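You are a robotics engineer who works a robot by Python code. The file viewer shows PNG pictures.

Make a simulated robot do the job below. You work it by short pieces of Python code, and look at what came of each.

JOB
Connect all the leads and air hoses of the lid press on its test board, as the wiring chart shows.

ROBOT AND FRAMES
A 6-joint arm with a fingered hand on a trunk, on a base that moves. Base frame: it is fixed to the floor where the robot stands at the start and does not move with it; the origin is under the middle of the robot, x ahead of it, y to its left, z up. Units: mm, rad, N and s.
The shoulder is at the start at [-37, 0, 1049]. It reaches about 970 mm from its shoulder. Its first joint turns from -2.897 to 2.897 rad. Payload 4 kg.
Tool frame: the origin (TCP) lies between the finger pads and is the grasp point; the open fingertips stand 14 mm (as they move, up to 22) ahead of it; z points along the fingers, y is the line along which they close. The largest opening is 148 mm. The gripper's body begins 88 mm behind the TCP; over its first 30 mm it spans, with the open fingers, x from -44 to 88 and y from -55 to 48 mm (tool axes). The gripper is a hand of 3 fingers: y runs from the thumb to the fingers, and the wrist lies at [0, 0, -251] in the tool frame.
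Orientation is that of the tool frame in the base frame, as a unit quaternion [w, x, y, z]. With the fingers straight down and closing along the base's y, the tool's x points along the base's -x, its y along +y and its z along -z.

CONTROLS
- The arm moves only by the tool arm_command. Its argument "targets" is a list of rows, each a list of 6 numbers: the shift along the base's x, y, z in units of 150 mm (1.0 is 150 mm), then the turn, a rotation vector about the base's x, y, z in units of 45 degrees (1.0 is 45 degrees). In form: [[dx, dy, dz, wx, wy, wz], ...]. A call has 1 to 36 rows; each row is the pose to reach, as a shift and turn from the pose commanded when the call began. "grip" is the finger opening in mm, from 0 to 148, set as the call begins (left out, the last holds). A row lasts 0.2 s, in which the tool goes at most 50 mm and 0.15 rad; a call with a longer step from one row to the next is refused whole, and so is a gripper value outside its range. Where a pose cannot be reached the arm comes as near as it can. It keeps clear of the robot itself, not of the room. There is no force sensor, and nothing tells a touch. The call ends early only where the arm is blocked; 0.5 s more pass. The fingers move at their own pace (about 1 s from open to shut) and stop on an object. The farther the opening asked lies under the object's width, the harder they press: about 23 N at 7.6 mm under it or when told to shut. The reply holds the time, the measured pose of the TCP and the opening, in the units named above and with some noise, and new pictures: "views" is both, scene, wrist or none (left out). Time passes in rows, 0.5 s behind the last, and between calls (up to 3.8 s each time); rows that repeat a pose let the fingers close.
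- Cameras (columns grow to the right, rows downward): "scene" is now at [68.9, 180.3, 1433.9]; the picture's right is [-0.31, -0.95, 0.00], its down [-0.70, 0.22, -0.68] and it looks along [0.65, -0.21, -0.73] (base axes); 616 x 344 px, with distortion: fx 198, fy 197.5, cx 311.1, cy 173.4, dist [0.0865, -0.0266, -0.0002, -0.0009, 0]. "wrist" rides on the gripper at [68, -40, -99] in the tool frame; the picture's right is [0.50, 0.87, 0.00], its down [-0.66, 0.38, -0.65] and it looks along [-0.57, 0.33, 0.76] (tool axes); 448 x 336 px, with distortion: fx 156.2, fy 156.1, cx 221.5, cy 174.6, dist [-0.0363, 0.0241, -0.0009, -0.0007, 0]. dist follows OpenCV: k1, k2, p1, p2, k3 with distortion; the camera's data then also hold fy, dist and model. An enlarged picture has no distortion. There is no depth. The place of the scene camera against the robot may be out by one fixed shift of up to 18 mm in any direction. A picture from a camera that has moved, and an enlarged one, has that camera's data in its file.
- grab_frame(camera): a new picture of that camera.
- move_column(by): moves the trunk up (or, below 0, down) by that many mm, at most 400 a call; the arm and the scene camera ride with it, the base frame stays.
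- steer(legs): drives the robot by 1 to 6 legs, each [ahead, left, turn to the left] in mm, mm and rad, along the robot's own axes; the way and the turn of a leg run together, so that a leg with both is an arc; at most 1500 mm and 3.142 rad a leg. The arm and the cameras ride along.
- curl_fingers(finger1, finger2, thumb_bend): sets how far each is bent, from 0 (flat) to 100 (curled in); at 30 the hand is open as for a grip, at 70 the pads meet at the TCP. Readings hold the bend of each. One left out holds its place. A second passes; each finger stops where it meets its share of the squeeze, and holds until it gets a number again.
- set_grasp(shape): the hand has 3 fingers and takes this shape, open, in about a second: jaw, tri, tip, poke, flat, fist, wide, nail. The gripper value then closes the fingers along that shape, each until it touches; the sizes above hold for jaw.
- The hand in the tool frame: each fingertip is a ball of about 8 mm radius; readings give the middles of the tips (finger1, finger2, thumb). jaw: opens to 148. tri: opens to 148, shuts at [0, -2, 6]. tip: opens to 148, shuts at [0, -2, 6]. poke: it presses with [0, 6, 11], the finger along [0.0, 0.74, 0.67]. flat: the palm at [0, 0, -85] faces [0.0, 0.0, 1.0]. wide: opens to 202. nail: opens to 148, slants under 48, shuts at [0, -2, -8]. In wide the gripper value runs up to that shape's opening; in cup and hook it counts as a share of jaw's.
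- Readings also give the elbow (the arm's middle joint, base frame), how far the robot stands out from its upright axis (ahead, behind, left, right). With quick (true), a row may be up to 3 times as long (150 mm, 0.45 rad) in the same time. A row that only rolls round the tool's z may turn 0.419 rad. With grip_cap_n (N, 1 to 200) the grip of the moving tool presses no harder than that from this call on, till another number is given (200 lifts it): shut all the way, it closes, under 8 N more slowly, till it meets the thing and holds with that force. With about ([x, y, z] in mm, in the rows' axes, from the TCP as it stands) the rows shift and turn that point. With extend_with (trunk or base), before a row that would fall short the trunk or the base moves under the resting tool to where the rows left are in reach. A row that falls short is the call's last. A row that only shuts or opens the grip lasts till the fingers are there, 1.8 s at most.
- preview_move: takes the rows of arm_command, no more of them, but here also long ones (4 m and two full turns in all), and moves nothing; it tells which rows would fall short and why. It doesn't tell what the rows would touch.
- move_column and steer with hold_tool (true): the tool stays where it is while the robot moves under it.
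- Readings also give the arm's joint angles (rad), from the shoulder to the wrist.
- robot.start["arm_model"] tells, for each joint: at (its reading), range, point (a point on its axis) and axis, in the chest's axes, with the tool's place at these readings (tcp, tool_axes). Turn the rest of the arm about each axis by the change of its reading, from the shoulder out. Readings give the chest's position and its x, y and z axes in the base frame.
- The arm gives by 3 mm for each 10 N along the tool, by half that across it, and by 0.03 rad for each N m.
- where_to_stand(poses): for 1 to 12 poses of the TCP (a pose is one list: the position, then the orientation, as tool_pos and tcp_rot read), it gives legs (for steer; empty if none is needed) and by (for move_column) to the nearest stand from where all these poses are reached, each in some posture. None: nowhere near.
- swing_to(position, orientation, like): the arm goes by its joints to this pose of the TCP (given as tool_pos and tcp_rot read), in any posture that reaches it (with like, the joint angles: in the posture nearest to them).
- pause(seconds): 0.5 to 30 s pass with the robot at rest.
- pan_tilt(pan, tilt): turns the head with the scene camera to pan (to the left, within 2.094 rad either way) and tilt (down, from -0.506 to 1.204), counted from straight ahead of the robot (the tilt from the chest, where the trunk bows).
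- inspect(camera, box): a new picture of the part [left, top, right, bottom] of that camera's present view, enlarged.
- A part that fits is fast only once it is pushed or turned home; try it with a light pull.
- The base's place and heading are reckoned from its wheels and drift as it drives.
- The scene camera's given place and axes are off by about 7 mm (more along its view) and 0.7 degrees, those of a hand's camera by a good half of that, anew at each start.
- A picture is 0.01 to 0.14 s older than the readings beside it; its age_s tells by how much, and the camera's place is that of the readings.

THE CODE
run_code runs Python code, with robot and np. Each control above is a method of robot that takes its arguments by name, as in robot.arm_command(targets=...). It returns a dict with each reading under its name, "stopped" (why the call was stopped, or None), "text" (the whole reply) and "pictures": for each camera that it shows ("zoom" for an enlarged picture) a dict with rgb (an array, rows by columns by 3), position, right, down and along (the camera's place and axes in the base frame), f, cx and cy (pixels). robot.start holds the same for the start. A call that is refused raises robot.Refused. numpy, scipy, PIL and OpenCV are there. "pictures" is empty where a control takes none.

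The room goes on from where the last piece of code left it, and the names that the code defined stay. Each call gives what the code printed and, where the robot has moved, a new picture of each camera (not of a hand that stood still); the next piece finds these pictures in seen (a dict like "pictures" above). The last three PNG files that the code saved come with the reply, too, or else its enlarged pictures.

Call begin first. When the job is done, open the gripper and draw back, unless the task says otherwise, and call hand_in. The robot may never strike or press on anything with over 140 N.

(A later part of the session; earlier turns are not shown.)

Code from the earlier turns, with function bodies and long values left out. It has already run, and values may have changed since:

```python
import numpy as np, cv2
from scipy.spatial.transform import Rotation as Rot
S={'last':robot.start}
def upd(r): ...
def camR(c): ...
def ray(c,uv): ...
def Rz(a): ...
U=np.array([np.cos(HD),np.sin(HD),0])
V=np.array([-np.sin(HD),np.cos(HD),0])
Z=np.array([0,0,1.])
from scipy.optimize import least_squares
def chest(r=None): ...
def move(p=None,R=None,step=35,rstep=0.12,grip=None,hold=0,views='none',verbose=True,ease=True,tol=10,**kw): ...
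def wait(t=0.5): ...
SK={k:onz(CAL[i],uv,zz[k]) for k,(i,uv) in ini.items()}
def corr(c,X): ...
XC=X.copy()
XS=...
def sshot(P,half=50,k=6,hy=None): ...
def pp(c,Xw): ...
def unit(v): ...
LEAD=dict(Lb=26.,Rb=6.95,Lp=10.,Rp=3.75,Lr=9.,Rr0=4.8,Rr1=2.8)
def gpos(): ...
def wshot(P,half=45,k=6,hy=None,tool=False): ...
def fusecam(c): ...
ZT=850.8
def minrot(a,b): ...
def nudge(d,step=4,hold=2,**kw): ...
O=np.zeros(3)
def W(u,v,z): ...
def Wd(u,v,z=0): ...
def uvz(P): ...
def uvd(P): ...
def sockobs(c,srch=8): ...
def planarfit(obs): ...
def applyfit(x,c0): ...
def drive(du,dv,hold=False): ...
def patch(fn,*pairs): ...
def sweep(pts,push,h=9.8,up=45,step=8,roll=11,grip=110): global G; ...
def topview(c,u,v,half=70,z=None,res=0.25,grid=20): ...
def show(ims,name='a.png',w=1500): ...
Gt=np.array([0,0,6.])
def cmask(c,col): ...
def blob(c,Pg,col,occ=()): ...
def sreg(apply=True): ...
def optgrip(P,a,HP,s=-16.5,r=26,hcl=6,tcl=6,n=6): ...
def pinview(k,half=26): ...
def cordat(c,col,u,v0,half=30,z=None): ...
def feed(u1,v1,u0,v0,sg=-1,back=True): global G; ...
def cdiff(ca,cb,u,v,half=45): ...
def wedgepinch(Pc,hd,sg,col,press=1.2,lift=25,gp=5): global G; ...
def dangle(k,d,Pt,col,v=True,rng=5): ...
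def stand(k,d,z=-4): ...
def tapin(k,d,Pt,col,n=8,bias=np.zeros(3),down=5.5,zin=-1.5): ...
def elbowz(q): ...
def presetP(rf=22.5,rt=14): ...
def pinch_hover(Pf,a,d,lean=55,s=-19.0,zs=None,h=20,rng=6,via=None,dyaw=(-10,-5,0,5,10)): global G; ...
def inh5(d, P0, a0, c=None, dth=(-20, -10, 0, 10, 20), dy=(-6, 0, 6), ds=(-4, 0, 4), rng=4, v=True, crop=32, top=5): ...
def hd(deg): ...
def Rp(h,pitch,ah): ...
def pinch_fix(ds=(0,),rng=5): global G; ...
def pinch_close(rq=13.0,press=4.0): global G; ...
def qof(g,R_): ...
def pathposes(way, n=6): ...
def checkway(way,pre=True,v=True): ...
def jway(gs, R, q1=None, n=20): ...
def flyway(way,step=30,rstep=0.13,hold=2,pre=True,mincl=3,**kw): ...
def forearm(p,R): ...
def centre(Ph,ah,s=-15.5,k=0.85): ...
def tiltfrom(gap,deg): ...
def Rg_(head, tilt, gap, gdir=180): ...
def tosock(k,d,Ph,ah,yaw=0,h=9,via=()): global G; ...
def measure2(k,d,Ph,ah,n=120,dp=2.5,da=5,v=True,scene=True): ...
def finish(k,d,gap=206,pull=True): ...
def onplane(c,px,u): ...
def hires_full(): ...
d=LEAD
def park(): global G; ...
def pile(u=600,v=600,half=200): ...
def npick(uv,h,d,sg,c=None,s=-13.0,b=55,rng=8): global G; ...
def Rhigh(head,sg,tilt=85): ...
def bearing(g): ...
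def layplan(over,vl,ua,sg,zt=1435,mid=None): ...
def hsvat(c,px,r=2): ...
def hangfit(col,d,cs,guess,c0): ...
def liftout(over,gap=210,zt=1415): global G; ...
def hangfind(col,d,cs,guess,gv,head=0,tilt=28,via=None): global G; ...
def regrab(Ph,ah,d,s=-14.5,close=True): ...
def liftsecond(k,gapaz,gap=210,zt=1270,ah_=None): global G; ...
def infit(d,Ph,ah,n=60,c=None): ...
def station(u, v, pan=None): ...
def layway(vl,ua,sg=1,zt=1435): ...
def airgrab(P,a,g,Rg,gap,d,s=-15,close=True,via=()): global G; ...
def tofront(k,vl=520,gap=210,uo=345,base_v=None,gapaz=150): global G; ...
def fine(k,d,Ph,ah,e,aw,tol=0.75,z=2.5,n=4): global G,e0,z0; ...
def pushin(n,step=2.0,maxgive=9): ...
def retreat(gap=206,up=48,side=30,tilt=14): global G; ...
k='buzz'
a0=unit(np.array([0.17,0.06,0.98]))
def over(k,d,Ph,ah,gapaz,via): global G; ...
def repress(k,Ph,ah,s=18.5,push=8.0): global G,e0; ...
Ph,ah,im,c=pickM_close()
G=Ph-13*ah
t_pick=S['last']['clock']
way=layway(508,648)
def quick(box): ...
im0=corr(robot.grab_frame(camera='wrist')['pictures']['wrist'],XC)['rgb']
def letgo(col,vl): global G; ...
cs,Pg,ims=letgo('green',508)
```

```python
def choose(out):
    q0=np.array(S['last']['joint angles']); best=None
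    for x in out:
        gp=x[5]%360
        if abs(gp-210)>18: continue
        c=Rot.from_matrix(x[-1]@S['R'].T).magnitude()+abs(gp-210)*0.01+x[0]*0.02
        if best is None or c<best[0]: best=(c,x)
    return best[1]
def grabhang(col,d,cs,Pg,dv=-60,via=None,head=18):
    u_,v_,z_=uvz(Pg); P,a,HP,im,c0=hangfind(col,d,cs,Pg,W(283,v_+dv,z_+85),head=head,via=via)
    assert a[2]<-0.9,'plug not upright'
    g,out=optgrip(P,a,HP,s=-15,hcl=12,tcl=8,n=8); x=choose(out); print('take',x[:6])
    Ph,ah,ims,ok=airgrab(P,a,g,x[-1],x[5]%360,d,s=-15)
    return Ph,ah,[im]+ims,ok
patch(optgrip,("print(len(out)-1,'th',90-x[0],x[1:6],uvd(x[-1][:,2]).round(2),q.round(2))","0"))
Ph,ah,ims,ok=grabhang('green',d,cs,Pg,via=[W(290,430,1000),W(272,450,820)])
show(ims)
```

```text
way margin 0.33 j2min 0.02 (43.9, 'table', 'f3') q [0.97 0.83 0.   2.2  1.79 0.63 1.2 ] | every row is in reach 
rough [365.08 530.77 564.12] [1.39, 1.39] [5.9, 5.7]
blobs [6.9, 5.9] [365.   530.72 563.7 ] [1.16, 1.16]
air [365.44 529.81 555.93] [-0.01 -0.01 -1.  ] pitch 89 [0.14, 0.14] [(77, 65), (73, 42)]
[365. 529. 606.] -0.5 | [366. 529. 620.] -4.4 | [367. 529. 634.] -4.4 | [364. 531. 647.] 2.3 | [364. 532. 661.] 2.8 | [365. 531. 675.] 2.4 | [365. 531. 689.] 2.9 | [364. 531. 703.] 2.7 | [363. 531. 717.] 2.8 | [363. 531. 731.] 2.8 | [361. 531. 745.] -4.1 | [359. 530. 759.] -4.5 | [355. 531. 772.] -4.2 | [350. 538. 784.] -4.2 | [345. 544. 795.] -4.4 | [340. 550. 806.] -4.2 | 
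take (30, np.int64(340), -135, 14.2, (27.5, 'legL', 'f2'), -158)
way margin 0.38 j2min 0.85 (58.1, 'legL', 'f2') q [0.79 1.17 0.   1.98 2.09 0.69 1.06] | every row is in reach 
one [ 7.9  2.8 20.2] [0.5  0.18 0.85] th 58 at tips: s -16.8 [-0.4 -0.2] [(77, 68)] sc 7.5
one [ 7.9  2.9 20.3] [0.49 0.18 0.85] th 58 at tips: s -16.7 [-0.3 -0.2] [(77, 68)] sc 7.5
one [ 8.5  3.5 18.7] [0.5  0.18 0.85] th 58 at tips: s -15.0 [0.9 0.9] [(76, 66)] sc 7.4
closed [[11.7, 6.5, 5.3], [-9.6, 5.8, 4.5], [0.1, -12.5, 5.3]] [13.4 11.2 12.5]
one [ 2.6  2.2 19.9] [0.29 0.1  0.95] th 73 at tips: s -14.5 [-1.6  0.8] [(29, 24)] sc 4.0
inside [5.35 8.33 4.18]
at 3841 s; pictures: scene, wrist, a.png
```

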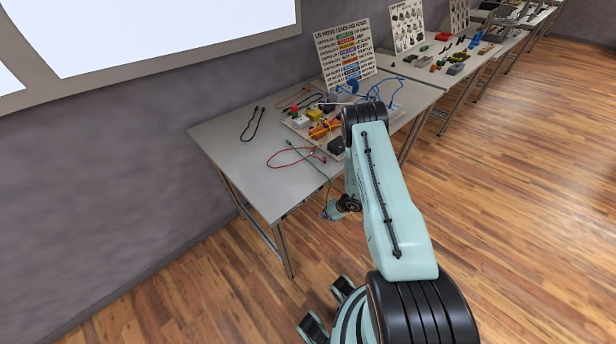

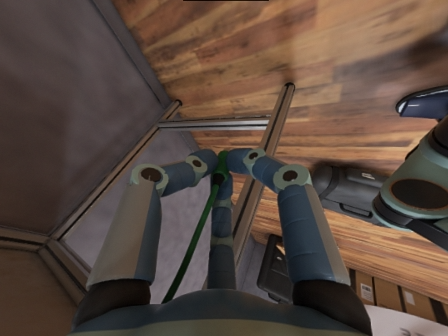

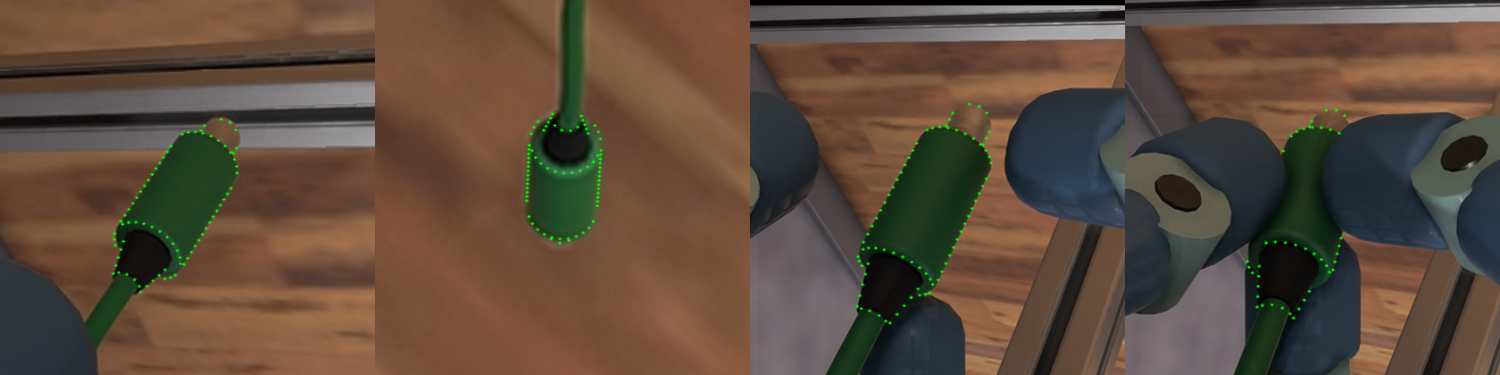

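```python
liftout((630,512)); k='c1'
tofront(k,vl=508,gapaz=140); sreg()
a0=unit(np.array([0.12,0.05,0.99])); Ph,ah,im0=infit(d,Gt+15.5*a0,a0)
Ph,ah,e,aw,im=tosock(k,d,Ph,ah,yaw=-8,via=[W(425,401,975)])
show([im0,im])
```

```text
way margin 0.25 j2min 0.65 (48.4, 'legL', 'f2') q [0.92 0.65 0.   2.31 1.74 0.64 1.35] | every row is in reach 
way margin 0.05 j2min -0.17 (24.4, 'table', 'f3') q [ 0.64 -0.17  0.    2.08  0.15  0.79 -2.96] | would fall short: row 14, 15, 16 (row 14: joint 6 at its end (1 is at the shoulder); short by 3.0 mm and 0.611 rad; another posture of the arm reaches the last pose; with extend_with the robot looks for a place from which the rows are in reach) 
Traceback (most recent call last):
  File "code483", line 1, in <module>
    liftout((630,512)); k='c1'
    ~~~~~~~^^^^^^^^^^^
  File "code443", line 6, in liftout
    flyway(jway([W(295,v_-15,880),W(340,v_-5,1050)],Rm_),step=34,hold=0,verbose=False)
    ~~~~~~^^^^^^^^^^^^^^^^^^^^^^^^^^^^^^^^^^^^^^^^^^^^^^^^^^^^^^^^^^^^^^^^^^^^^^^^^^^^
  File "code397", line 2, in flyway
    ps,cl,txt=checkway(way,pre); assert cl[0]>=mincl,('clearance',cl); assert 'would fall short' not in txt,txt
                                                                              ^^^^^^^^^^^^^^^^^^^^^^^^^^^^^
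AssertionError: would fall short: row 14, 15, 16 (row 14: joint 6 at its end (1 is at the shoulder); short by 3.0 mm and 0.611 rad; another posture of the arm reaches the last pose; with extend_with the robot looks for a place from which the rows are in reach)
fingertips at the last pose, as now bent (base frame): [[453.0, 427.0, 1047.0], [472.0, 436.0, 1049.0], [470.0, 416.0, 1053.0]]
at 3843 s; pictures: scene, wrist
```

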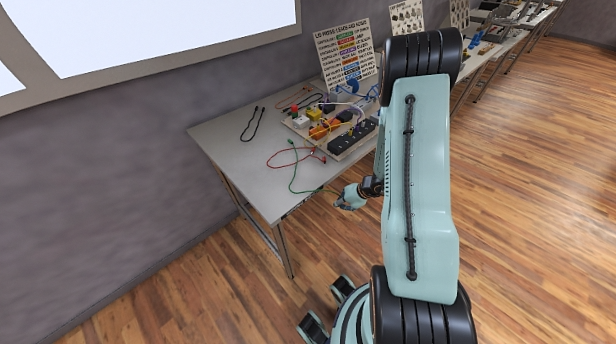

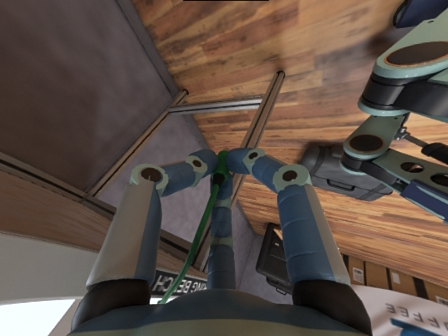

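```python
patch(liftout,("Rm_=minrot(z,unit(-Z+0.3*hd(b0)))@S['R']","Rm_=Rg_(b0,17,gap,95)"),("flyway([(W(min(u_,325)","z_>700 or flyway([(W(min(u_,325)"))
patch(liftsecond,("Rm_=minrot(S['R'][:,2],unit(-Z+0.3*hd(b0)))@S['R']","Rm_=Rg_(b0,17,gap,95)"))
print(uvz(gpos()))
liftout((630,512)); k='c1'
tofront(k,vl=508,gapaz=140); sreg()
a0=unit(np.array([0.12,0.05,0.99])); Ph,ah,im0=infit(d,Gt+15.5*a0,a0)
Ph,ah,e,aw,im=tosock(k,d,Ph,ah,yaw=-8,via=[W(425,401,975)])
show([im0,im])
```

```text
[300.   516.1  730.87]
way margin 0.25 j2min -0.14 (30.1, 'table', 'f3') q [ 0.67 -0.14  0.    2.06  0.15  0.79  2.44] | every row is in reach 
way margin 0.52 j2min -0.16 (183.1, 'ctrl', 'f1') q [0.65 0.15 0.   1.07 0.98 0.85 0.13] | every row is in reach 
at [ 630.  512. 1415.] err [ 0.7  -0.02 -2.85] grip 12.2 q [0.65 0.15 0.   1.08 0.98 0.84 0.13]
way margin 0.17 j2min -0.05 (476.8, 'Plid', 'f2') q [ 1.4  -0.05  0.    1.54  1.58  1.84 -0.52] | every row is in reach 
way margin 0.30 j2min -0.07 (77.4, 'ctrl', 'f1') q [0.75 0.4  0.   1.49 0.13 1.13 0.94] | every row is in reach 
at [400.   401.44 985.  ] err [ 3.05 -1.74 -2.2 ] grip 11.5 q [0.75 0.4  0.   1.49 0.14 1.12 0.94]
sreg 2 [-1.63  1.86] rot -3.8 res [0.4 0.4]
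in hand [ 1.   0.6 19.9] [0.05 0.01 1.  ] th 87 s [-14.4 -15.4 -15.1] [(37, 30)] [4.4, 4.1, 4.0, 3.9] [[11.2, 6.4, 5.0], [-10.3, 5.6, 5.0], [-0.2, -11.1, 5.0]]
seat clearance [(6.1, 'ctrl', 'f1'), (42.3, 'board', 'f1'), (45.2, 'Pc3', 'f1')]
TIP [1.51 4.19 9.67] axis [ 0.01  0.01 -1.  ] [(40, 24), (43, 20)] sc [7.5, 7.4, 7.3, 6.8] alt tips [[1.9, 2.9, 9.0], [1.6, 3.5, 8.5]] s -13.4
at 3878 s; pictures: scene, wrist, a.png
```

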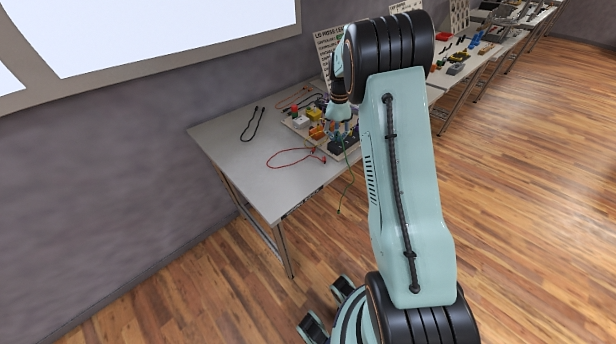

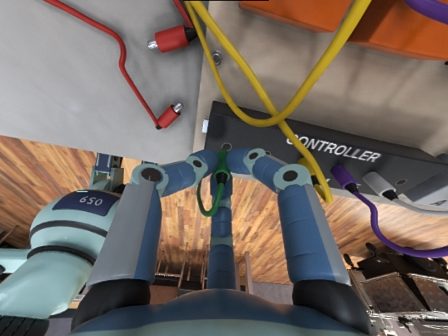

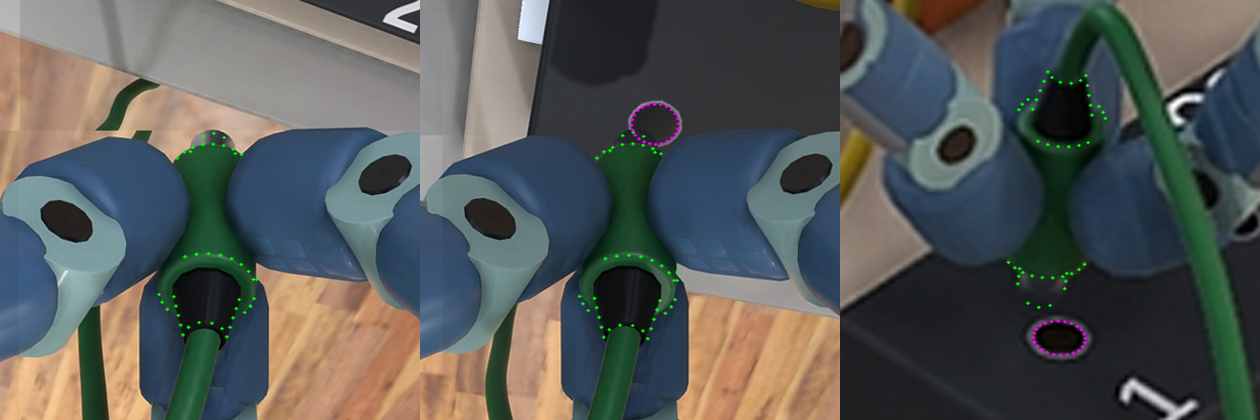

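```python
Ph,ah,e,aw,im=fine(k,d,Ph,ah,e,aw)
ok=pushin(13,step=2.0,maxgive=8)
show([im,pinview(k)])
```

```text
tip [-0.5  0.3  0.9] axis [ 0.02 -0.01] | 
depth/give -0.2/1.3 2.1/1.0 4.1/1.0 4.3/2.8 5.8/3.3 7.5/3.6 8.5/4.6 8.2/6.9 10.9/6.2 11.2/7.9 13.8/7.3 14.0/9.1 side [ 1.3 -0.3] [[9.8, 6.7, 4.2], [-10.3, 5.6, 5.0], [-0.1, -11.1, 4.0]]
at 3900 s; pictures: scene, wrist, a.png
```

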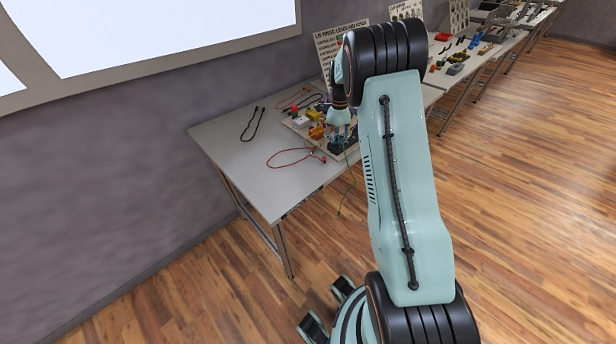

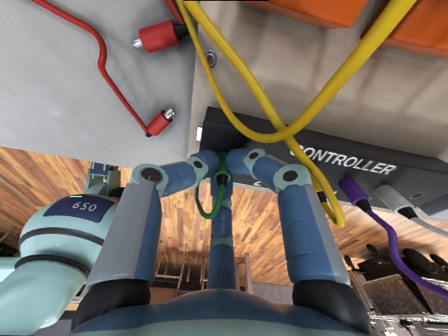

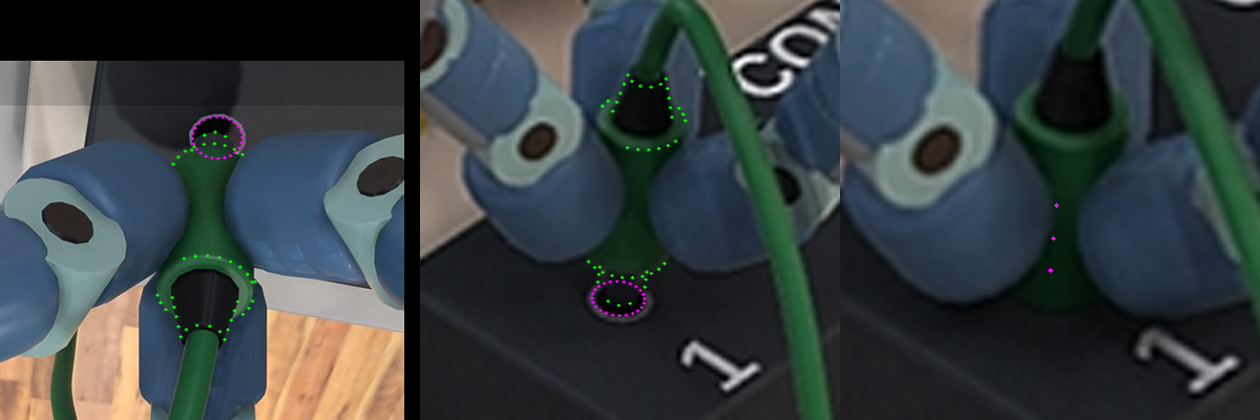

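```python
def sreg(apply=True):
    cs=sshot(W(560,190,899),100,4,60); obs=sockobs(cs)
    if len(obs)<4: print('sreg: only',len(obs),'sockets, left as it is'); return
    x,c0,res=planarfit(obs); print('sreg',len(obs),uvd(np.r_[x[:2],0])[:2],'rot %.1f'%x[2],'res',res.round(1))
    if apply: applyfit(x,c0)
def aside(k,col):
    global G
    v_=uvz(SK[k])[1]; G=Gt.copy(); flyway(jway([W(390,v_-110,1080),W(305,v_-160,1060)],Rg_(bearing(W(305,v_-160,0))+10,18,210,120)),step=35,hold=2,verbose=False)
    sreg(); cs=sshot(W(355,v_+15,620),50,6,62); b=blob(cs,W(355,v_+15,500),col); Pg=onplane(cs,b[0],355); print(b,uvz(Pg))
    return cs,Pg
repress(k,Ph,ah,s=17.5,push=6)
im=finish(k,d,gap=210)
cs,Pg=aside(k,'green')
show([im,cs['rgb']])
```

```text
repress [[10.8, 5.9, 5.7], [-10.8, 6.1, 4.3], [-0.2, -11.2, 4.3]] 0.4/1.6 -0.3/4.3 -0.2/6.2 0.0/8.0
relaxed -0.6 pulled -0.3 pressed -1.7 [[9.9, 5.7, 5.1], [-10.5, 5.9, 4.8], [-0.2, -11.2, 4.3]]
way margin 0.87 j2min 0.49 (-2.7, 'Pc1', 'f3') q [0.7  0.49 0.   1.38 0.13 1.14 1.14] | 
way margin 0.65 j2min 0.51 (51.6, 'Pc1', 'f3') q [0.72 0.54 0.   1.11 0.12 1.35 1.14] | 
seat c1 shoulder over top -1.5 [(73, 43)] ['c2', array([ 0.5,  0.3, -0.2])]
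way margin 0.66 j2min 0.34 (84.6, 'Pc1', 'f3') q [1.11 0.34 0.   1.47 0.29 0.96 1.71] | every row is in reach 
sreg 5 [ 1.07 -0.58] rot 3.8 res [0.3 0.1 0.4 0.2 1.3]
(array([290.35, 476.05]), np.float64(5.873396292220843)) [355.   417.84 454.61]
at 3938 s; pictures: scene, wrist, a.png
```

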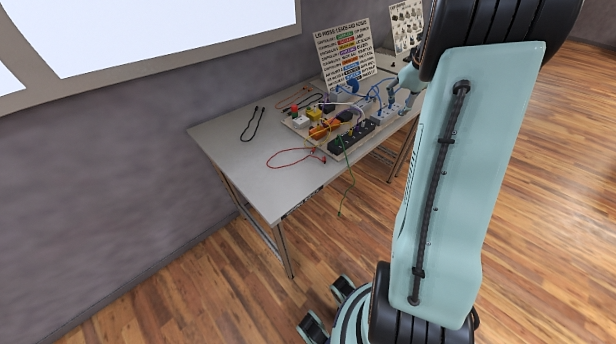

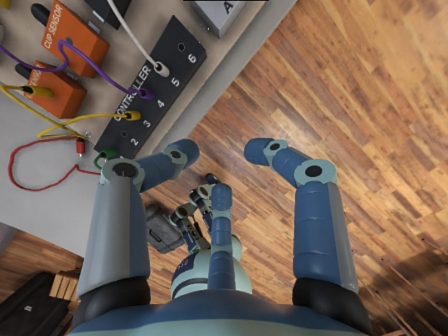

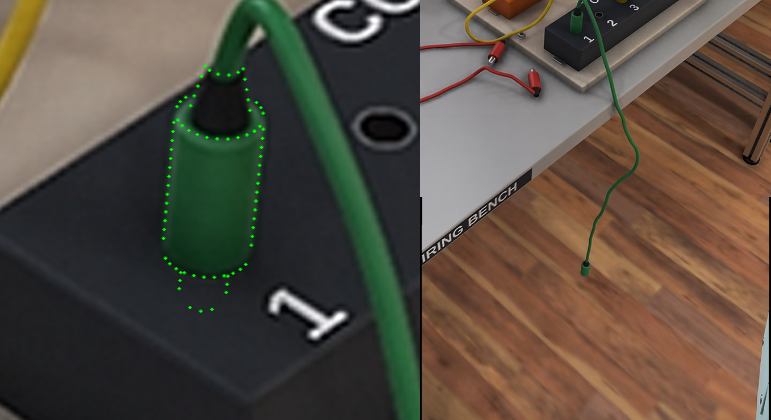

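```python
Ph,ah,ims,ok=grabhang('green',d,cs,Pg+[0,0,25],dv=-70)
show(ims)
```

```text
way margin 0.69 j2min 0.32 (56.9, 'table', 'f3') q [1.09 1.21 0.   1.63 1.42 0.65 1.52] | every row is in reach 
rough [349.53 427.65 475.54] [1.04, 1.04] [5.9, 6.0]
blobs [6.6, 6.0] [349.44 427.53 475.05] [0.79, 0.79]
air [349.62 426.58 466.32] [ 0. -0. -1.] pitch 90 [0.32, 0.32] [(78, 70), (71, 43)]
[350. 426. 516.] 2.5 | [351. 425. 530.] 2.0 | [351. 424. 544.] 2.0 | [352. 424. 558.] 2.6 | [352. 425. 572.] 1.9 | [350. 424. 586.] 2.2 | [350. 424. 600.] 2.4 | [349. 424. 614.] 2.8 | [346. 422. 628.] 2.9 | [344. 420. 641.] 2.7 | [342. 419. 655.] 3.0 | [342. 419. 669.] 3.4 | [339. 422. 683.] -4.5 | [336. 425. 696.] -4.6 | [333. 425. 710.] -4.4 | [328. 423. 723.] -4.4 | 
take (26, np.int64(0), -120, 13.1, (98.2, 'apron', 'wrist'), -147)
way margin 0.63 j2min 1.23 (129.8, 'table', 'wrist') q [0.87 1.4  0.   1.7  2.23 0.61 1.09] | every row is in reach 
one [ 5.7  3.3 20.6] [0.42 0.21 0.88] th 62 at tips: s -16.5 [-1.2 -0.2] [(73, 61)] sc 7.2
closed [[10.1, 6.1, 4.4], [-10.5, 5.8, 4.6], [-0.1, -12.0, 4.1]] [11.8 12.  12. ]
one [ 2.6  1.9 18.9] [0.27 0.16 0.95] th 72 at tips: s -13.5 [-1.  -0.2] [(23, 18)] sc 3.1
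inside [6.3  6.78 4.41]
at 3969 s; pictures: scene, wrist, a.png
```

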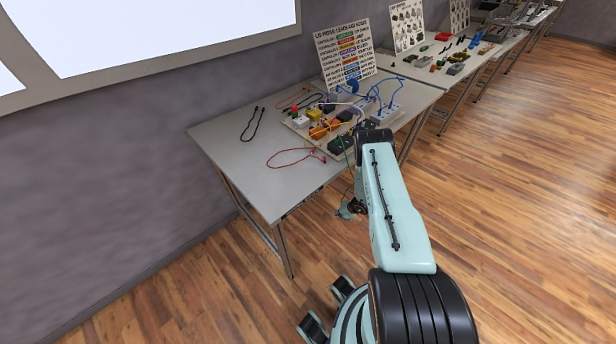

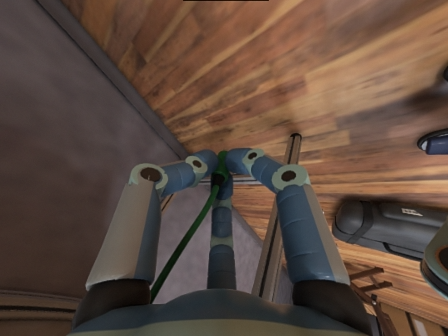

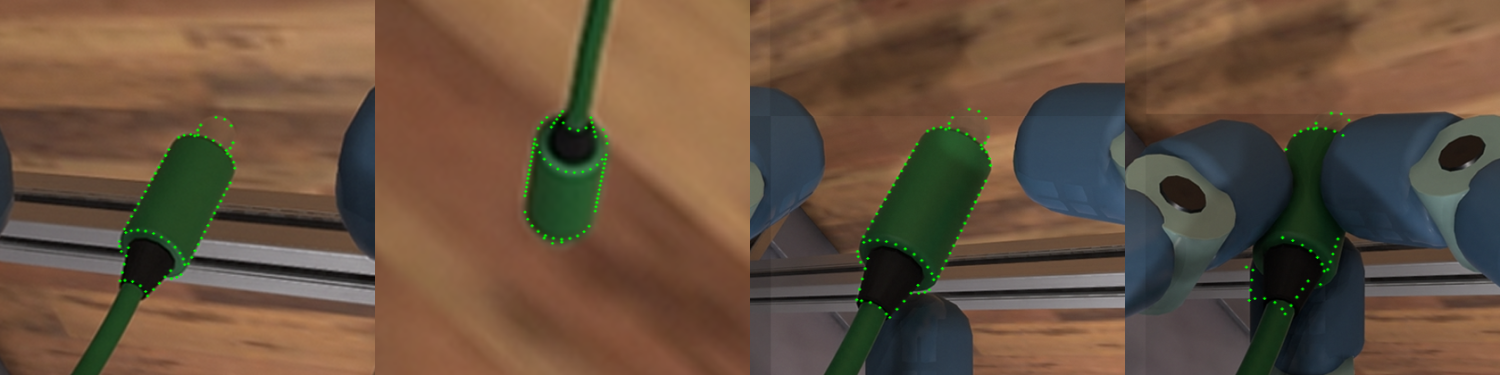

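```python
k='cup'
liftsecond(k,150)
g=W(500,370,1250); flyway([(g,Rg_(-20,28,210,170))],step=25,hold=1)
drive(0,-320,hold=True); upd(robot.pan_tilt(pan=-0.55,tilt=0.85)); sreg()
a0=unit(np.array([0.15,0.06,0.98])); Ph,ah,im0=infit(d,Gt+14.5*a0,a0)
cs=sshot(SK[k]+[0,0,20],50,6,40)
R1=Rg_(0,0,210,150); R1=minrot(R1@ah,-Z)@R1; G=Ph+d['Lp']*ah
flyway(jway([W(545,320,1150),SK[k]+[0,0,130]],R1),step=25,hold=2)
cw=fusecam(wshot(SK[k]+[0,0,20],75,4,70))
show([im0,cs['rgb'],cw['rgb']])
```

```text
way margin 0.48 j2min 0.90 (91.8, 'table', 'body') q [1.   0.9  0.   2.09 1.94 0.57 1.28] | every row is in reach 
way margin 0.41 j2min -0.06 (52.6, 'table', 'f3') q [ 0.89 -0.06  0.    1.91  0.21  0.89  2.34] | every row is in reach 
way margin 0.66 j2min -0.11 (178.9, 'Pc1', 'f3') q [ 0.74 -0.1   0.    1.48  0.2   1.02  0.82] | every row is in reach 
at [ 430.    446.85 1270.  ] err [ 0.61 -0.48 -2.52] grip 12.9 q [ 0.74 -0.1   0.    1.49  0.21  1.01  0.82]
way margin 0.63 j2min 0.10 (306.5, 'Pc1', 'f2') q [0.81 0.33 0.   0.91 0.34 1.33 0.78] | every row is in reach 
at [ 500.  370. 1250.] err [-0.24 -0.75 -3.3 ] grip 13.0 q [0.81 0.33 0.   0.93 0.34 1.32 0.78]
None ['robot x, y, heading: [131.1, 424.5, -0.247]']
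chest [ -47.7   443.08 1058.  ] tool [ 500.27  380.52 1251.8 ]
sreg 6 [ 1.88 -5.76] rot 3.0 res [0.6 0.1 0.1 0.8 0.5 0.5]
in hand [ 0.7  1.3 20.4] [0.17 0.06 0.98] th 79 s [-14.3 -17.2 -17. ] [(36, 31)] [5.3, 5.2, 3.8, 3.7] [[9.7, 4.5, 4.1], [-10.0, 4.9, 4.5], [-0.1, -12.0, 4.1]]
way margin 0.28 j2min -0.09 (130.0, 'Plid', 'f3') q [0.29 0.67 0.   0.75 0.06 1.73 1.28] | every row is in reach 
at [ 563.94  294.3  1024.72] err [ 0.55 -0.53 -1.38] grip 13.1 q [0.29 0.68 0.   0.74 0.06 1.73 1.29]
at 3994 s; pictures: scene, wrist, a.png
```

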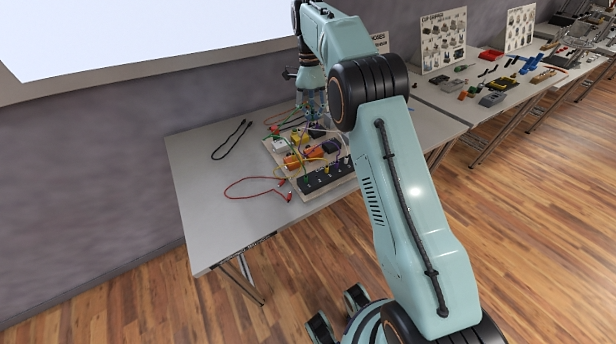

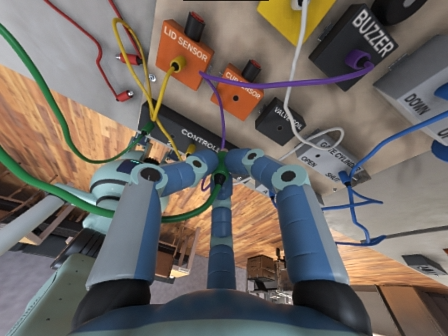

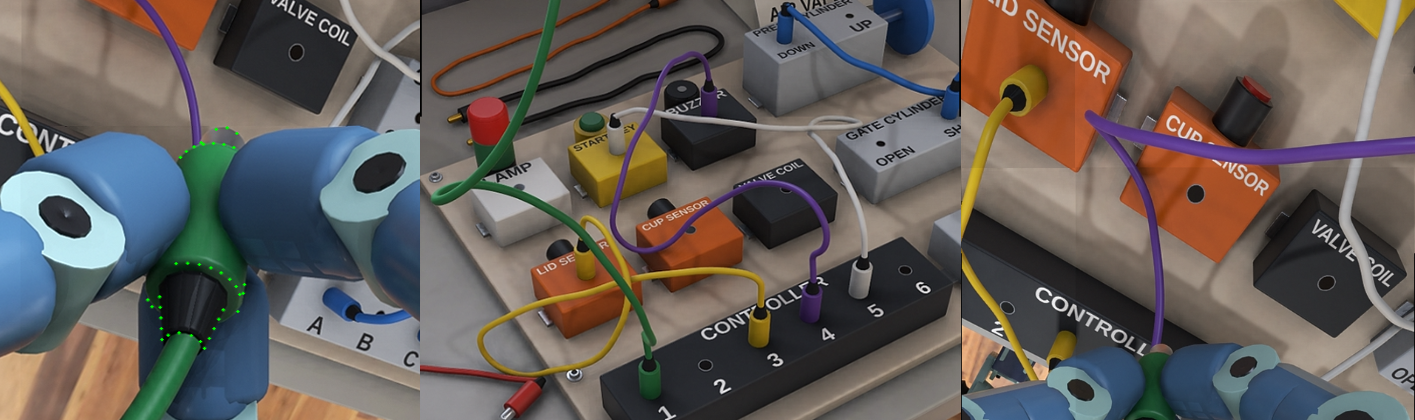

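```python
def masks3d(cams,col,box,res=3.0,tol=1.2):
    us=np.arange(box[0],box[1],res); vs=np.arange(box[2],box[3],res); zs=np.arange(box[4],box[5],res)
    Q=np.stack(np.meshgrid(us,vs,zs,indexing='ij'),-1).reshape(-1,3); X=O+Q[:,:1]*U+Q[:,1:2]*V+Q[:,2:]*Z; ok=np.ones(len(X),bool)
    for c in cams:
        m=cmask(c,col); D=cv2.distanceTransform(1-m,cv2.DIST_L2,5); uv=pp(c,X); dist=np.linalg.norm(X-c['position'],axis=1)
        ins=(uv[:,0]>=0)&(uv[:,0]<m.shape[1]-1)&(uv[:,1]>=0)&(uv[:,1]<m.shape[0]-1)&((X-c['position'])@c['along']>10)
        dd=np.full(len(X),99.); dd[ins]=D[uv[ins,1].astype(int),uv[ins,0].astype(int)]*dist[ins]/c['f']; ok&=dd<tol
    return Q[ok]
Q=masks3d([cs,cw],'purple',(480,680,200,380,890,1040))
print(len(Q)); sk=uvz(SK[k]); dd=np.hypot(Q[:,0]-sk[0],Q[:,1]-sk[1])
cl=[]
for q in Q[np.argsort(Q[:,0]+Q[:,1])]:
    if not any(np.linalg.norm(q-x)<18 for x in cl): cl.append(q)
print(np.array(cl).astype(int).tolist()); print('nearest',Q[dd.argmin()],dd.min())
```

```text
469
[[516, 281, 959], [528, 287, 947], [540, 293, 932], [552, 290, 1004], [546, 305, 917], [552, 314, 902], [636, 236, 932], [573, 302, 1034], [558, 329, 893], [582, 308, 1013], [585, 311, 995], [642, 260, 986], [621, 284, 983], [609, 299, 977], [588, 323, 977], [567, 344, 899], [603, 314, 968], [591, 329, 959], [582, 341, 944], [576, 350, 914]]
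nearest [ 555.  290. 1004.] 9.917446516263224
at 3994 s; pictures: none, as the robot has not moved
```

```python
Ph,ah,e,aw,im0=tosock(k,d,Ph,ah)
Ph,ah,e,aw,im=fine(k,d,Ph,ah,e,aw)
ok=pushin(13,step=2.0,maxgive=8)
show([im,pinview(k)])
```

```text
seat clearance [(4.7, 'cup', 'f1'), (16.5, 's2', 'f1'), (35.8, 'board', 'f1')]
TIP [-0.74  2.09 12.8 ] axis [-0.08 -0.   -1.  ] [(37, 28), (41, 25)] sc [8.8, 8.8, 8.7, 8.6] alt tips [[-0.7, 2.0, 12.8], [-0.9, 2.0, 12.9]] s -14.6
tip [ 0.7 -0.7  1.1] axis [-0.01  0.01] | tip [0.6 0.7 2.5] axis [-0.02  0.02] | tip [-0.2 -0.3  2.5] axis [-0.03  0.02] | 
depth/give -1.5/1.0 0.5/1.0 2.7/0.8 3.1/2.4 4.6/2.9 4.7/4.8 5.7/5.8 9.3/4.2 9.6/5.9 10.1/7.4 11.1/8.4 side [-1.2 -0.3] [[9.7, 4.5, 4.1], [-10.6, 4.7, 4.8], [-0.1, -12.0, 4.1]]
at 4014 s; pictures: scene, wrist, a.png
```

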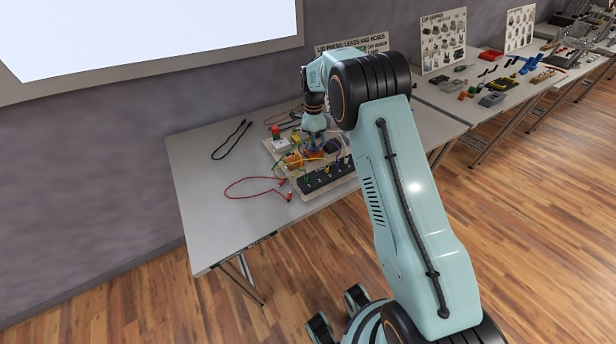

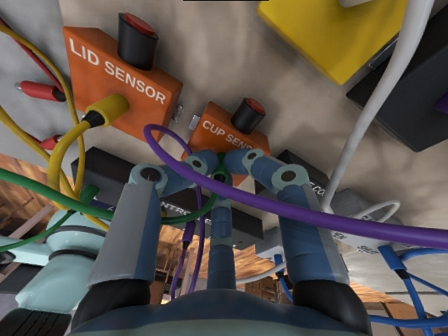

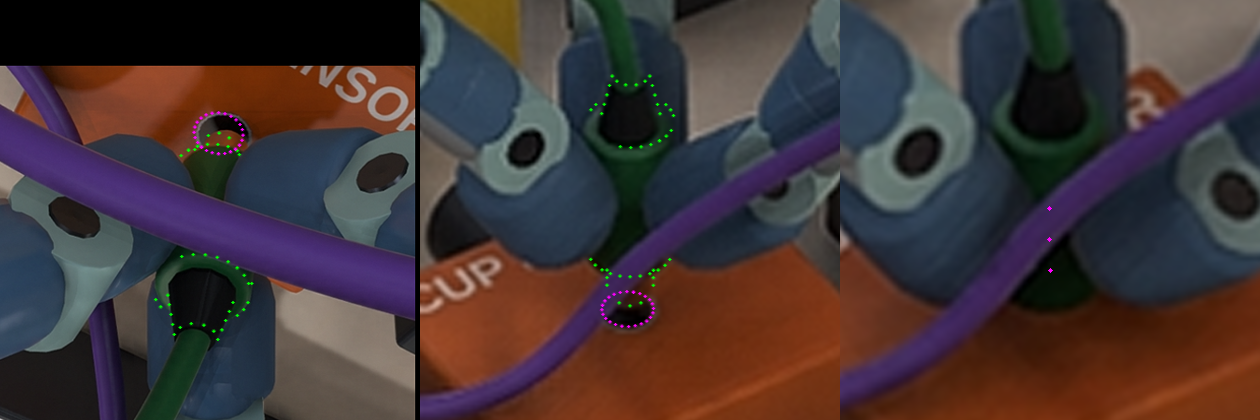

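```python
repress(k,Ph,ah,s=18,push=6)
im=finish(k,d,gap=210)
im2=corr(robot.grab_frame(camera='wrist')['pictures']['wrist'],XC)['rgb']
show([im,im2])
```

```text
repress [[10.2, 6.2, 5.7], [-10.9, 5.6, 6.7], [-0.2, -12.0, 6.1]] 2.4/-0.4 1.5/2.5 1.5/4.5 1.8/6.2
relaxed 0.6 pulled 0.1 pressed -1.3 [[10.1, 6.1, 5.3], [-10.0, 6.4, 6.3], [0.1, -11.6, 5.0]]
way margin 0.84 j2min 0.53 (1.7, 'Pcup', 'f1') q [0.28 0.53 0.   1.27 0.05 1.17 1.27] | 
way margin 0.61 j2min 0.55 (51.7, 'Pcup', 'f3') q [0.3  0.59 0.   0.99 0.05 1.39 1.26] | 
seat cup shoulder over top -0.7 [(73, 50)] ['lamp', 'c6', array([-0. ,  0.1,  0.1])]
at 4038 s; pictures: scene, wrist, a.png
```

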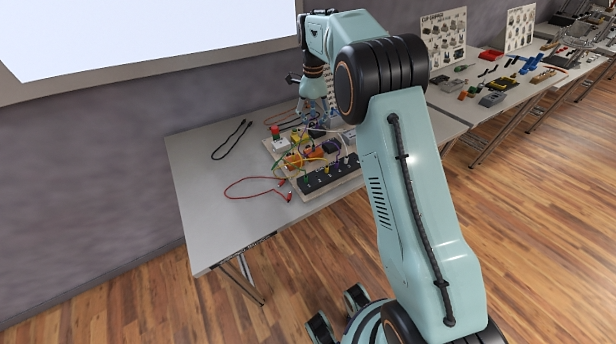

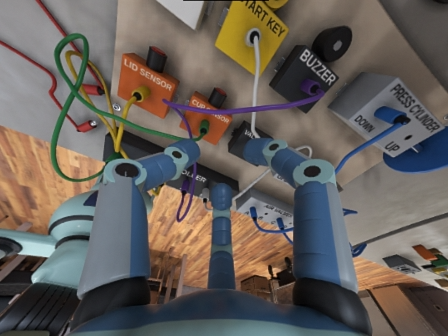

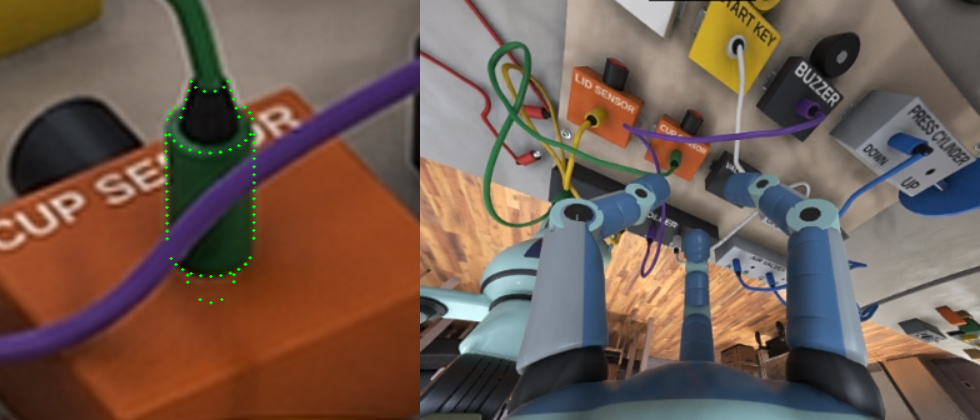

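```python
G=Gt.copy(); flyway(jway([W(560,250,1130),W(470,150,1170)],Rg_(-30,25,206)),step=35,hold=0,verbose=False)
station(25,750,-0.75)
c=pile(560,600,200)
```

```text
way margin 0.62 j2min 0.07 (87.5, 'Pcup', 'f3') q [0.64 0.07 0.   1.49 0.17 1.01 0.96] | every row is in reach 
sreg: only 3 sockets, left as it is
chest [  22.78  754.19 1058.  ]
at 4046 s; pictures: scene, wrist, a.png
```

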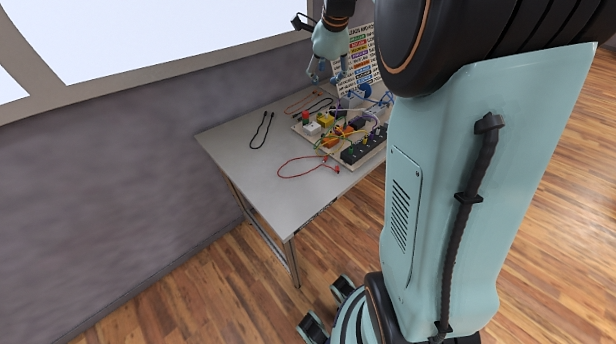

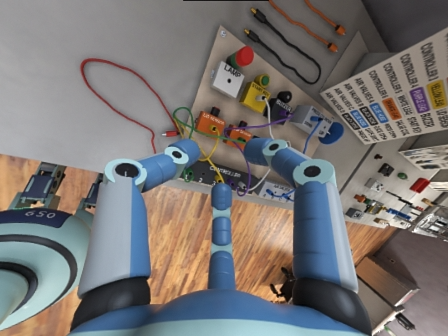

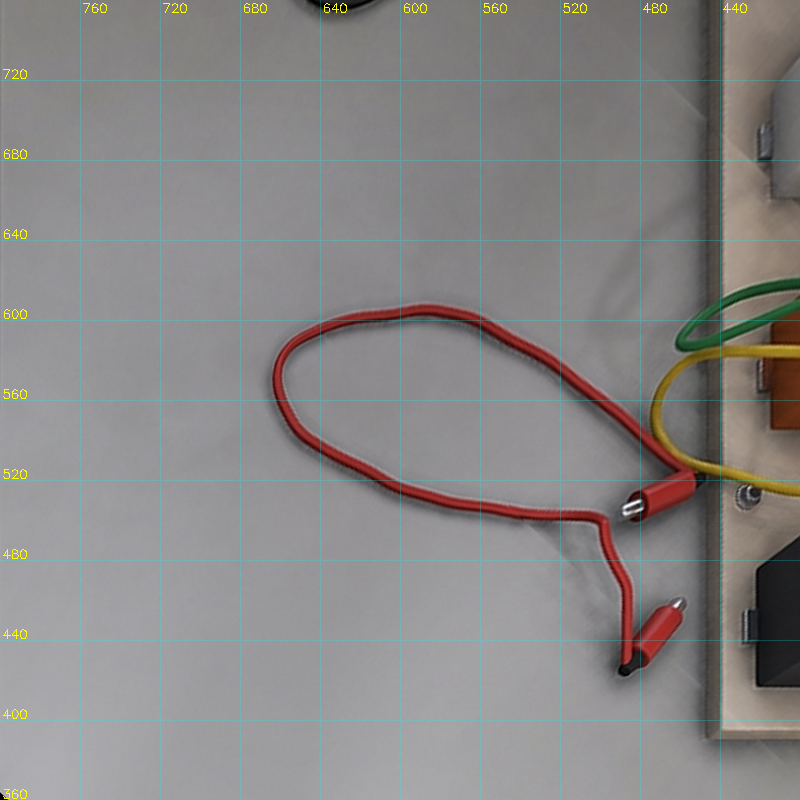

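```python
LAB={'CONTROLLER':(447,468,250,345,899.6),'123':(412,431,305,415,899.6),'456':(412,431,175,290,899.6),'AIR':(446,467,0,95,899.6),'ABCD':(411,430,-25,120,899.6),
 'LID':(571,589,353,414,894.5),'CUP':(571,589,264,325,894.5),'COIL':(571,589,174,235,894.5),'LAMP':(685,704,353,414,894.5),'KEY':(685,704,263,325,894.5),'BUZZ':(685,704,174,235,894.5),
 'GATE':(571,589,20,132,900.3),'OPEN':(538,556,20,132,900.3),'PRESS':(711,729,20,132,922),'DOWN':(677,696,20,132,922)}
def patchim(c,b,m=0,res=0.4):
    us=np.arange(b[1]+m,b[0]-m,-res); vs=np.arange(b[3]+m,b[2]-m,-res); Xw=O+us[:,None,None]*U+vs[None,:,None]*V+b[4]*Z
    Xc=(Xw-c['position'])@camR(c); zc=np.maximum(Xc[...,2],1e-3); mx=(c['f']*Xc[...,0]/zc+c['cx']).astype(np.float32); my=(c['f']*Xc[...,1]/zc+c['cy']).astype(np.float32)
    ins=mx.min()>0 and my.min()>0 and mx.max()<c['rgb'].shape[1] and my.max()<c['rgb'].shape[0]
    g=cv2.remap(c['rgb'],mx,my,cv2.INTER_CUBIC).astype(np.float32).min(2); return cv2.GaussianBlur(g,(0,0),1.2)-cv2.GaussianBlur(g,(0,0),9),ins
TPL={}
for n_,b in LAB.items():
    t,ins=patchim(cs,b)
    if ins: TPL[n_]=t
def labobs(c,m=14,res=0.4,thr=0.5,v=False):
    obs=[]
    for n_,t in TPL.items():
        b=LAB[n_]; im,ins=patchim(c,b,m)
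        if not ins: continue
        r=cv2.matchTemplate(im,t,cv2.TM_CCOEFF_NORMED); j,i=np.unravel_index(r.argmax(),r.shape)
        if v: print(n_,round(float(r.max()),2),(round(m-j*res,1),round(m-i*res,1)),end=' ')
        if r.max()<thr or not(0<i<r.shape[1]-1 and 0<j<r.shape[0]-1): continue
        sub=lambda a,b_,c_:0.5*(a-c_)/(a-2*b_+c_); jj=j+sub(r[j-1,i],r[j,i],r[j+1,i]); ii=i+sub(r[j,i-1],r[j,i],r[j,i+1])
        P=W((b[0]+b[1])/2,(b[2]+b[3])/2,b[4]); obs.append((P,P+(m-jj*res)*U+(m-ii*res)*V))
    return obs
def sreg(apply=True,v=False):
    c=sshot(W(560,190,899),100,4,60); obs=labobs(c,v=v); n1=len(obs)
    if n1>=3:
        A=np.array([o[0][:2] for o in obs]); B=np.array([o[1][:2] for o in obs]); c0=A.mean(0); md=np.median(B-A,0)
        f=lambda x:np.r_[((A-c0)@Rz(x[2]/1000)[:2,:2].T+c0+x[:2]-B).ravel(),x[2]*0.08]
        s=least_squares(f,np.r_[md,0],loss='cauchy',f_scale=0.7); print('sreg',n1,uvd(np.r_[s.x[:2],0])[:2],'rot %.1f'%s.x[2],'res',np.abs(s.fun[:-1]).reshape(-1,2).max(1).round(1))
        if apply: applyfit(s.x,c0)
    else: print('sreg: only',n1,'labels')
    return c
print(list(TPL)); park(); c=sreg(v=True); c=sreg()
print([(k_,uvd(P_-SK[k_]).round(1).tolist()) for k_,P_ in sockobs(c)])
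```

```text
['CONTROLLER', '456', 'LID', 'CUP', 'COIL', 'LAMP', 'KEY', 'BUZZ', 'GATE', 'DOWN']
way margin 0.88 j2min 0.03 (180.0, 'Pc1', 'f2') q [0.87 0.03 0.   1.69 0.25 0.89 0.87] | 
CONTROLLER 0.67 (np.float64(1.2), np.float64(4.4)) 456 0.95 (np.float64(1.2), np.float64(4.4)) LID 0.35 (np.float64(1.2), np.float64(-7.6)) CUP 0.62 (np.float64(1.6), np.float64(4.8)) COIL 0.68 (np.float64(1.2), np.float64(4.8)) LAMP 0.67 (np.float64(1.2), np.float64(5.6)) KEY 0.32 (np.float64(-8.4), np.float64(5.6)) BUZZ 0.38 (np.float64(1.2), np.float64(5.2)) GATE 0.67 (np.float64(1.2), np.float64(4.4)) DOWN 0.49 (np.float64(1.2), np.float64(4.8)) sreg 6 [1.26 4.67] rot 1.4 res [0.  0.2 0.3 0.1 0.5 0.3]
sreg 6 [-0.05  0.07] rot -0.1 res [0.  0.3 0.3 0.2 0.4 0.3]
[('B', [-0.8, 0.8, 0.0]), ('c6', [-0.2, -0.4, 0.0]), ('open', [-0.3, 0.0, 0.0]), ('c2', [-0.6, 0.8, 0.0]), ('lamp', [0.4, -0.1, 0.0]), ('D', [-0.3, -1.1, 0.0])]
at 4048 s; pictures: scene, wrist, 6562_zoom.png, 6563_zoom.png, 6564_zoom.png
```

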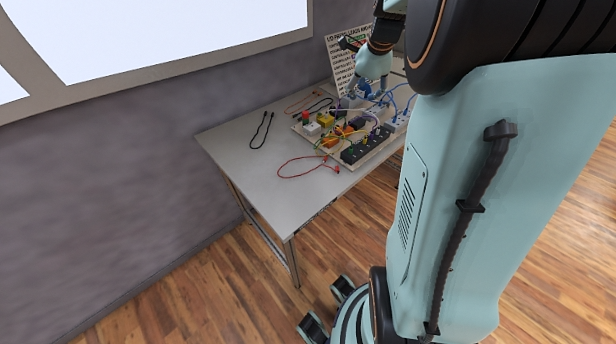

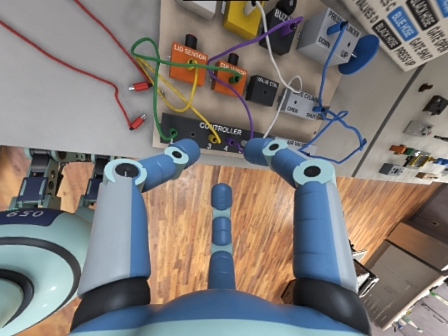

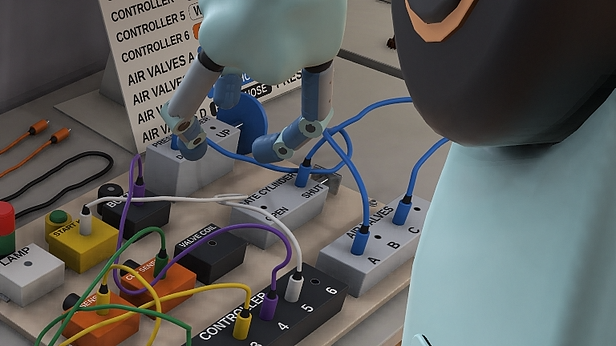

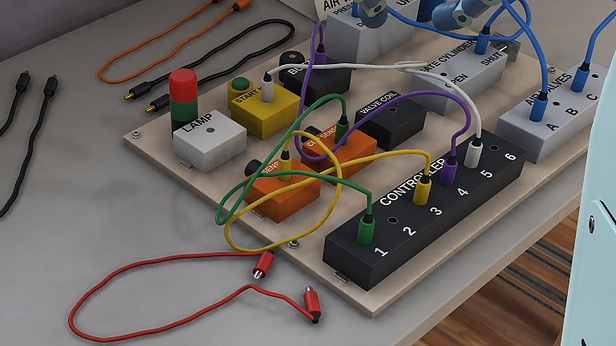

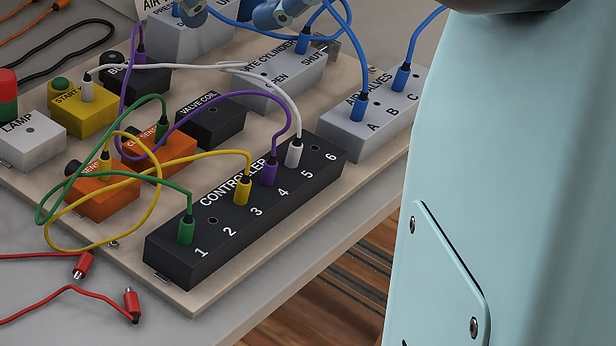

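```python
for n_ in ('123','AIR','ABCD','OPEN'):
    t,ins=patchim(c,LAB[n_])
    if ins: TPL[n_]=t
sweep([(562,622),(600,680),(665,745)],Wd(0.68,0.73,0),h=8.2,step=10,grip=76,roll=13)
park(); c=pile(580,620,200)
```

```text
cl (20.4, 'apron', 'f3')
 down [ 1.51 -1.34  0.37]
 end [-0.71 -1.31  0.67]
way margin 0.86 j2min 0.01 (59.7, 'table', 'f3') q [0.87 0.03 0.   1.69 0.25 0.88 0.87] |
at 4073 s; pictures: scene, wrist, a.png
```

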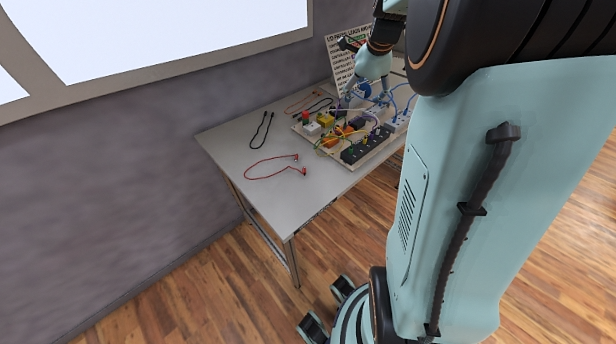

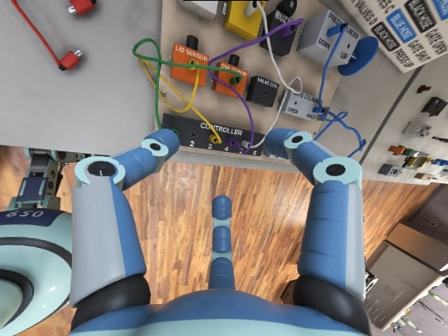

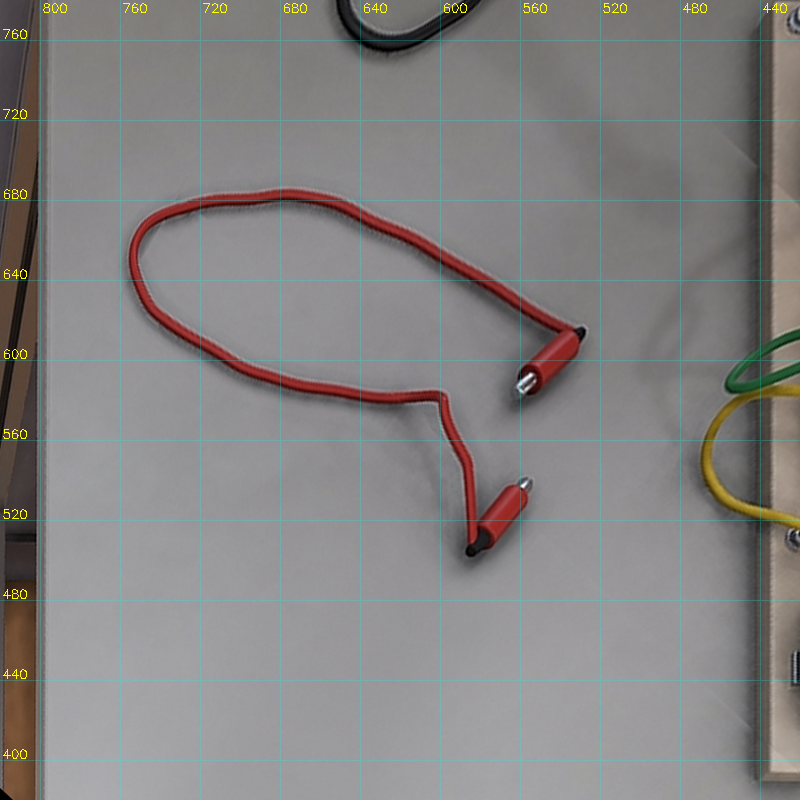

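```python
d=LEAD
print(uvz(chest()[0]))
c=pile(600,600,200)
```

```text
[  22.83  751.42 1058.7 ]
at 4073 s; pictures: a.png
```

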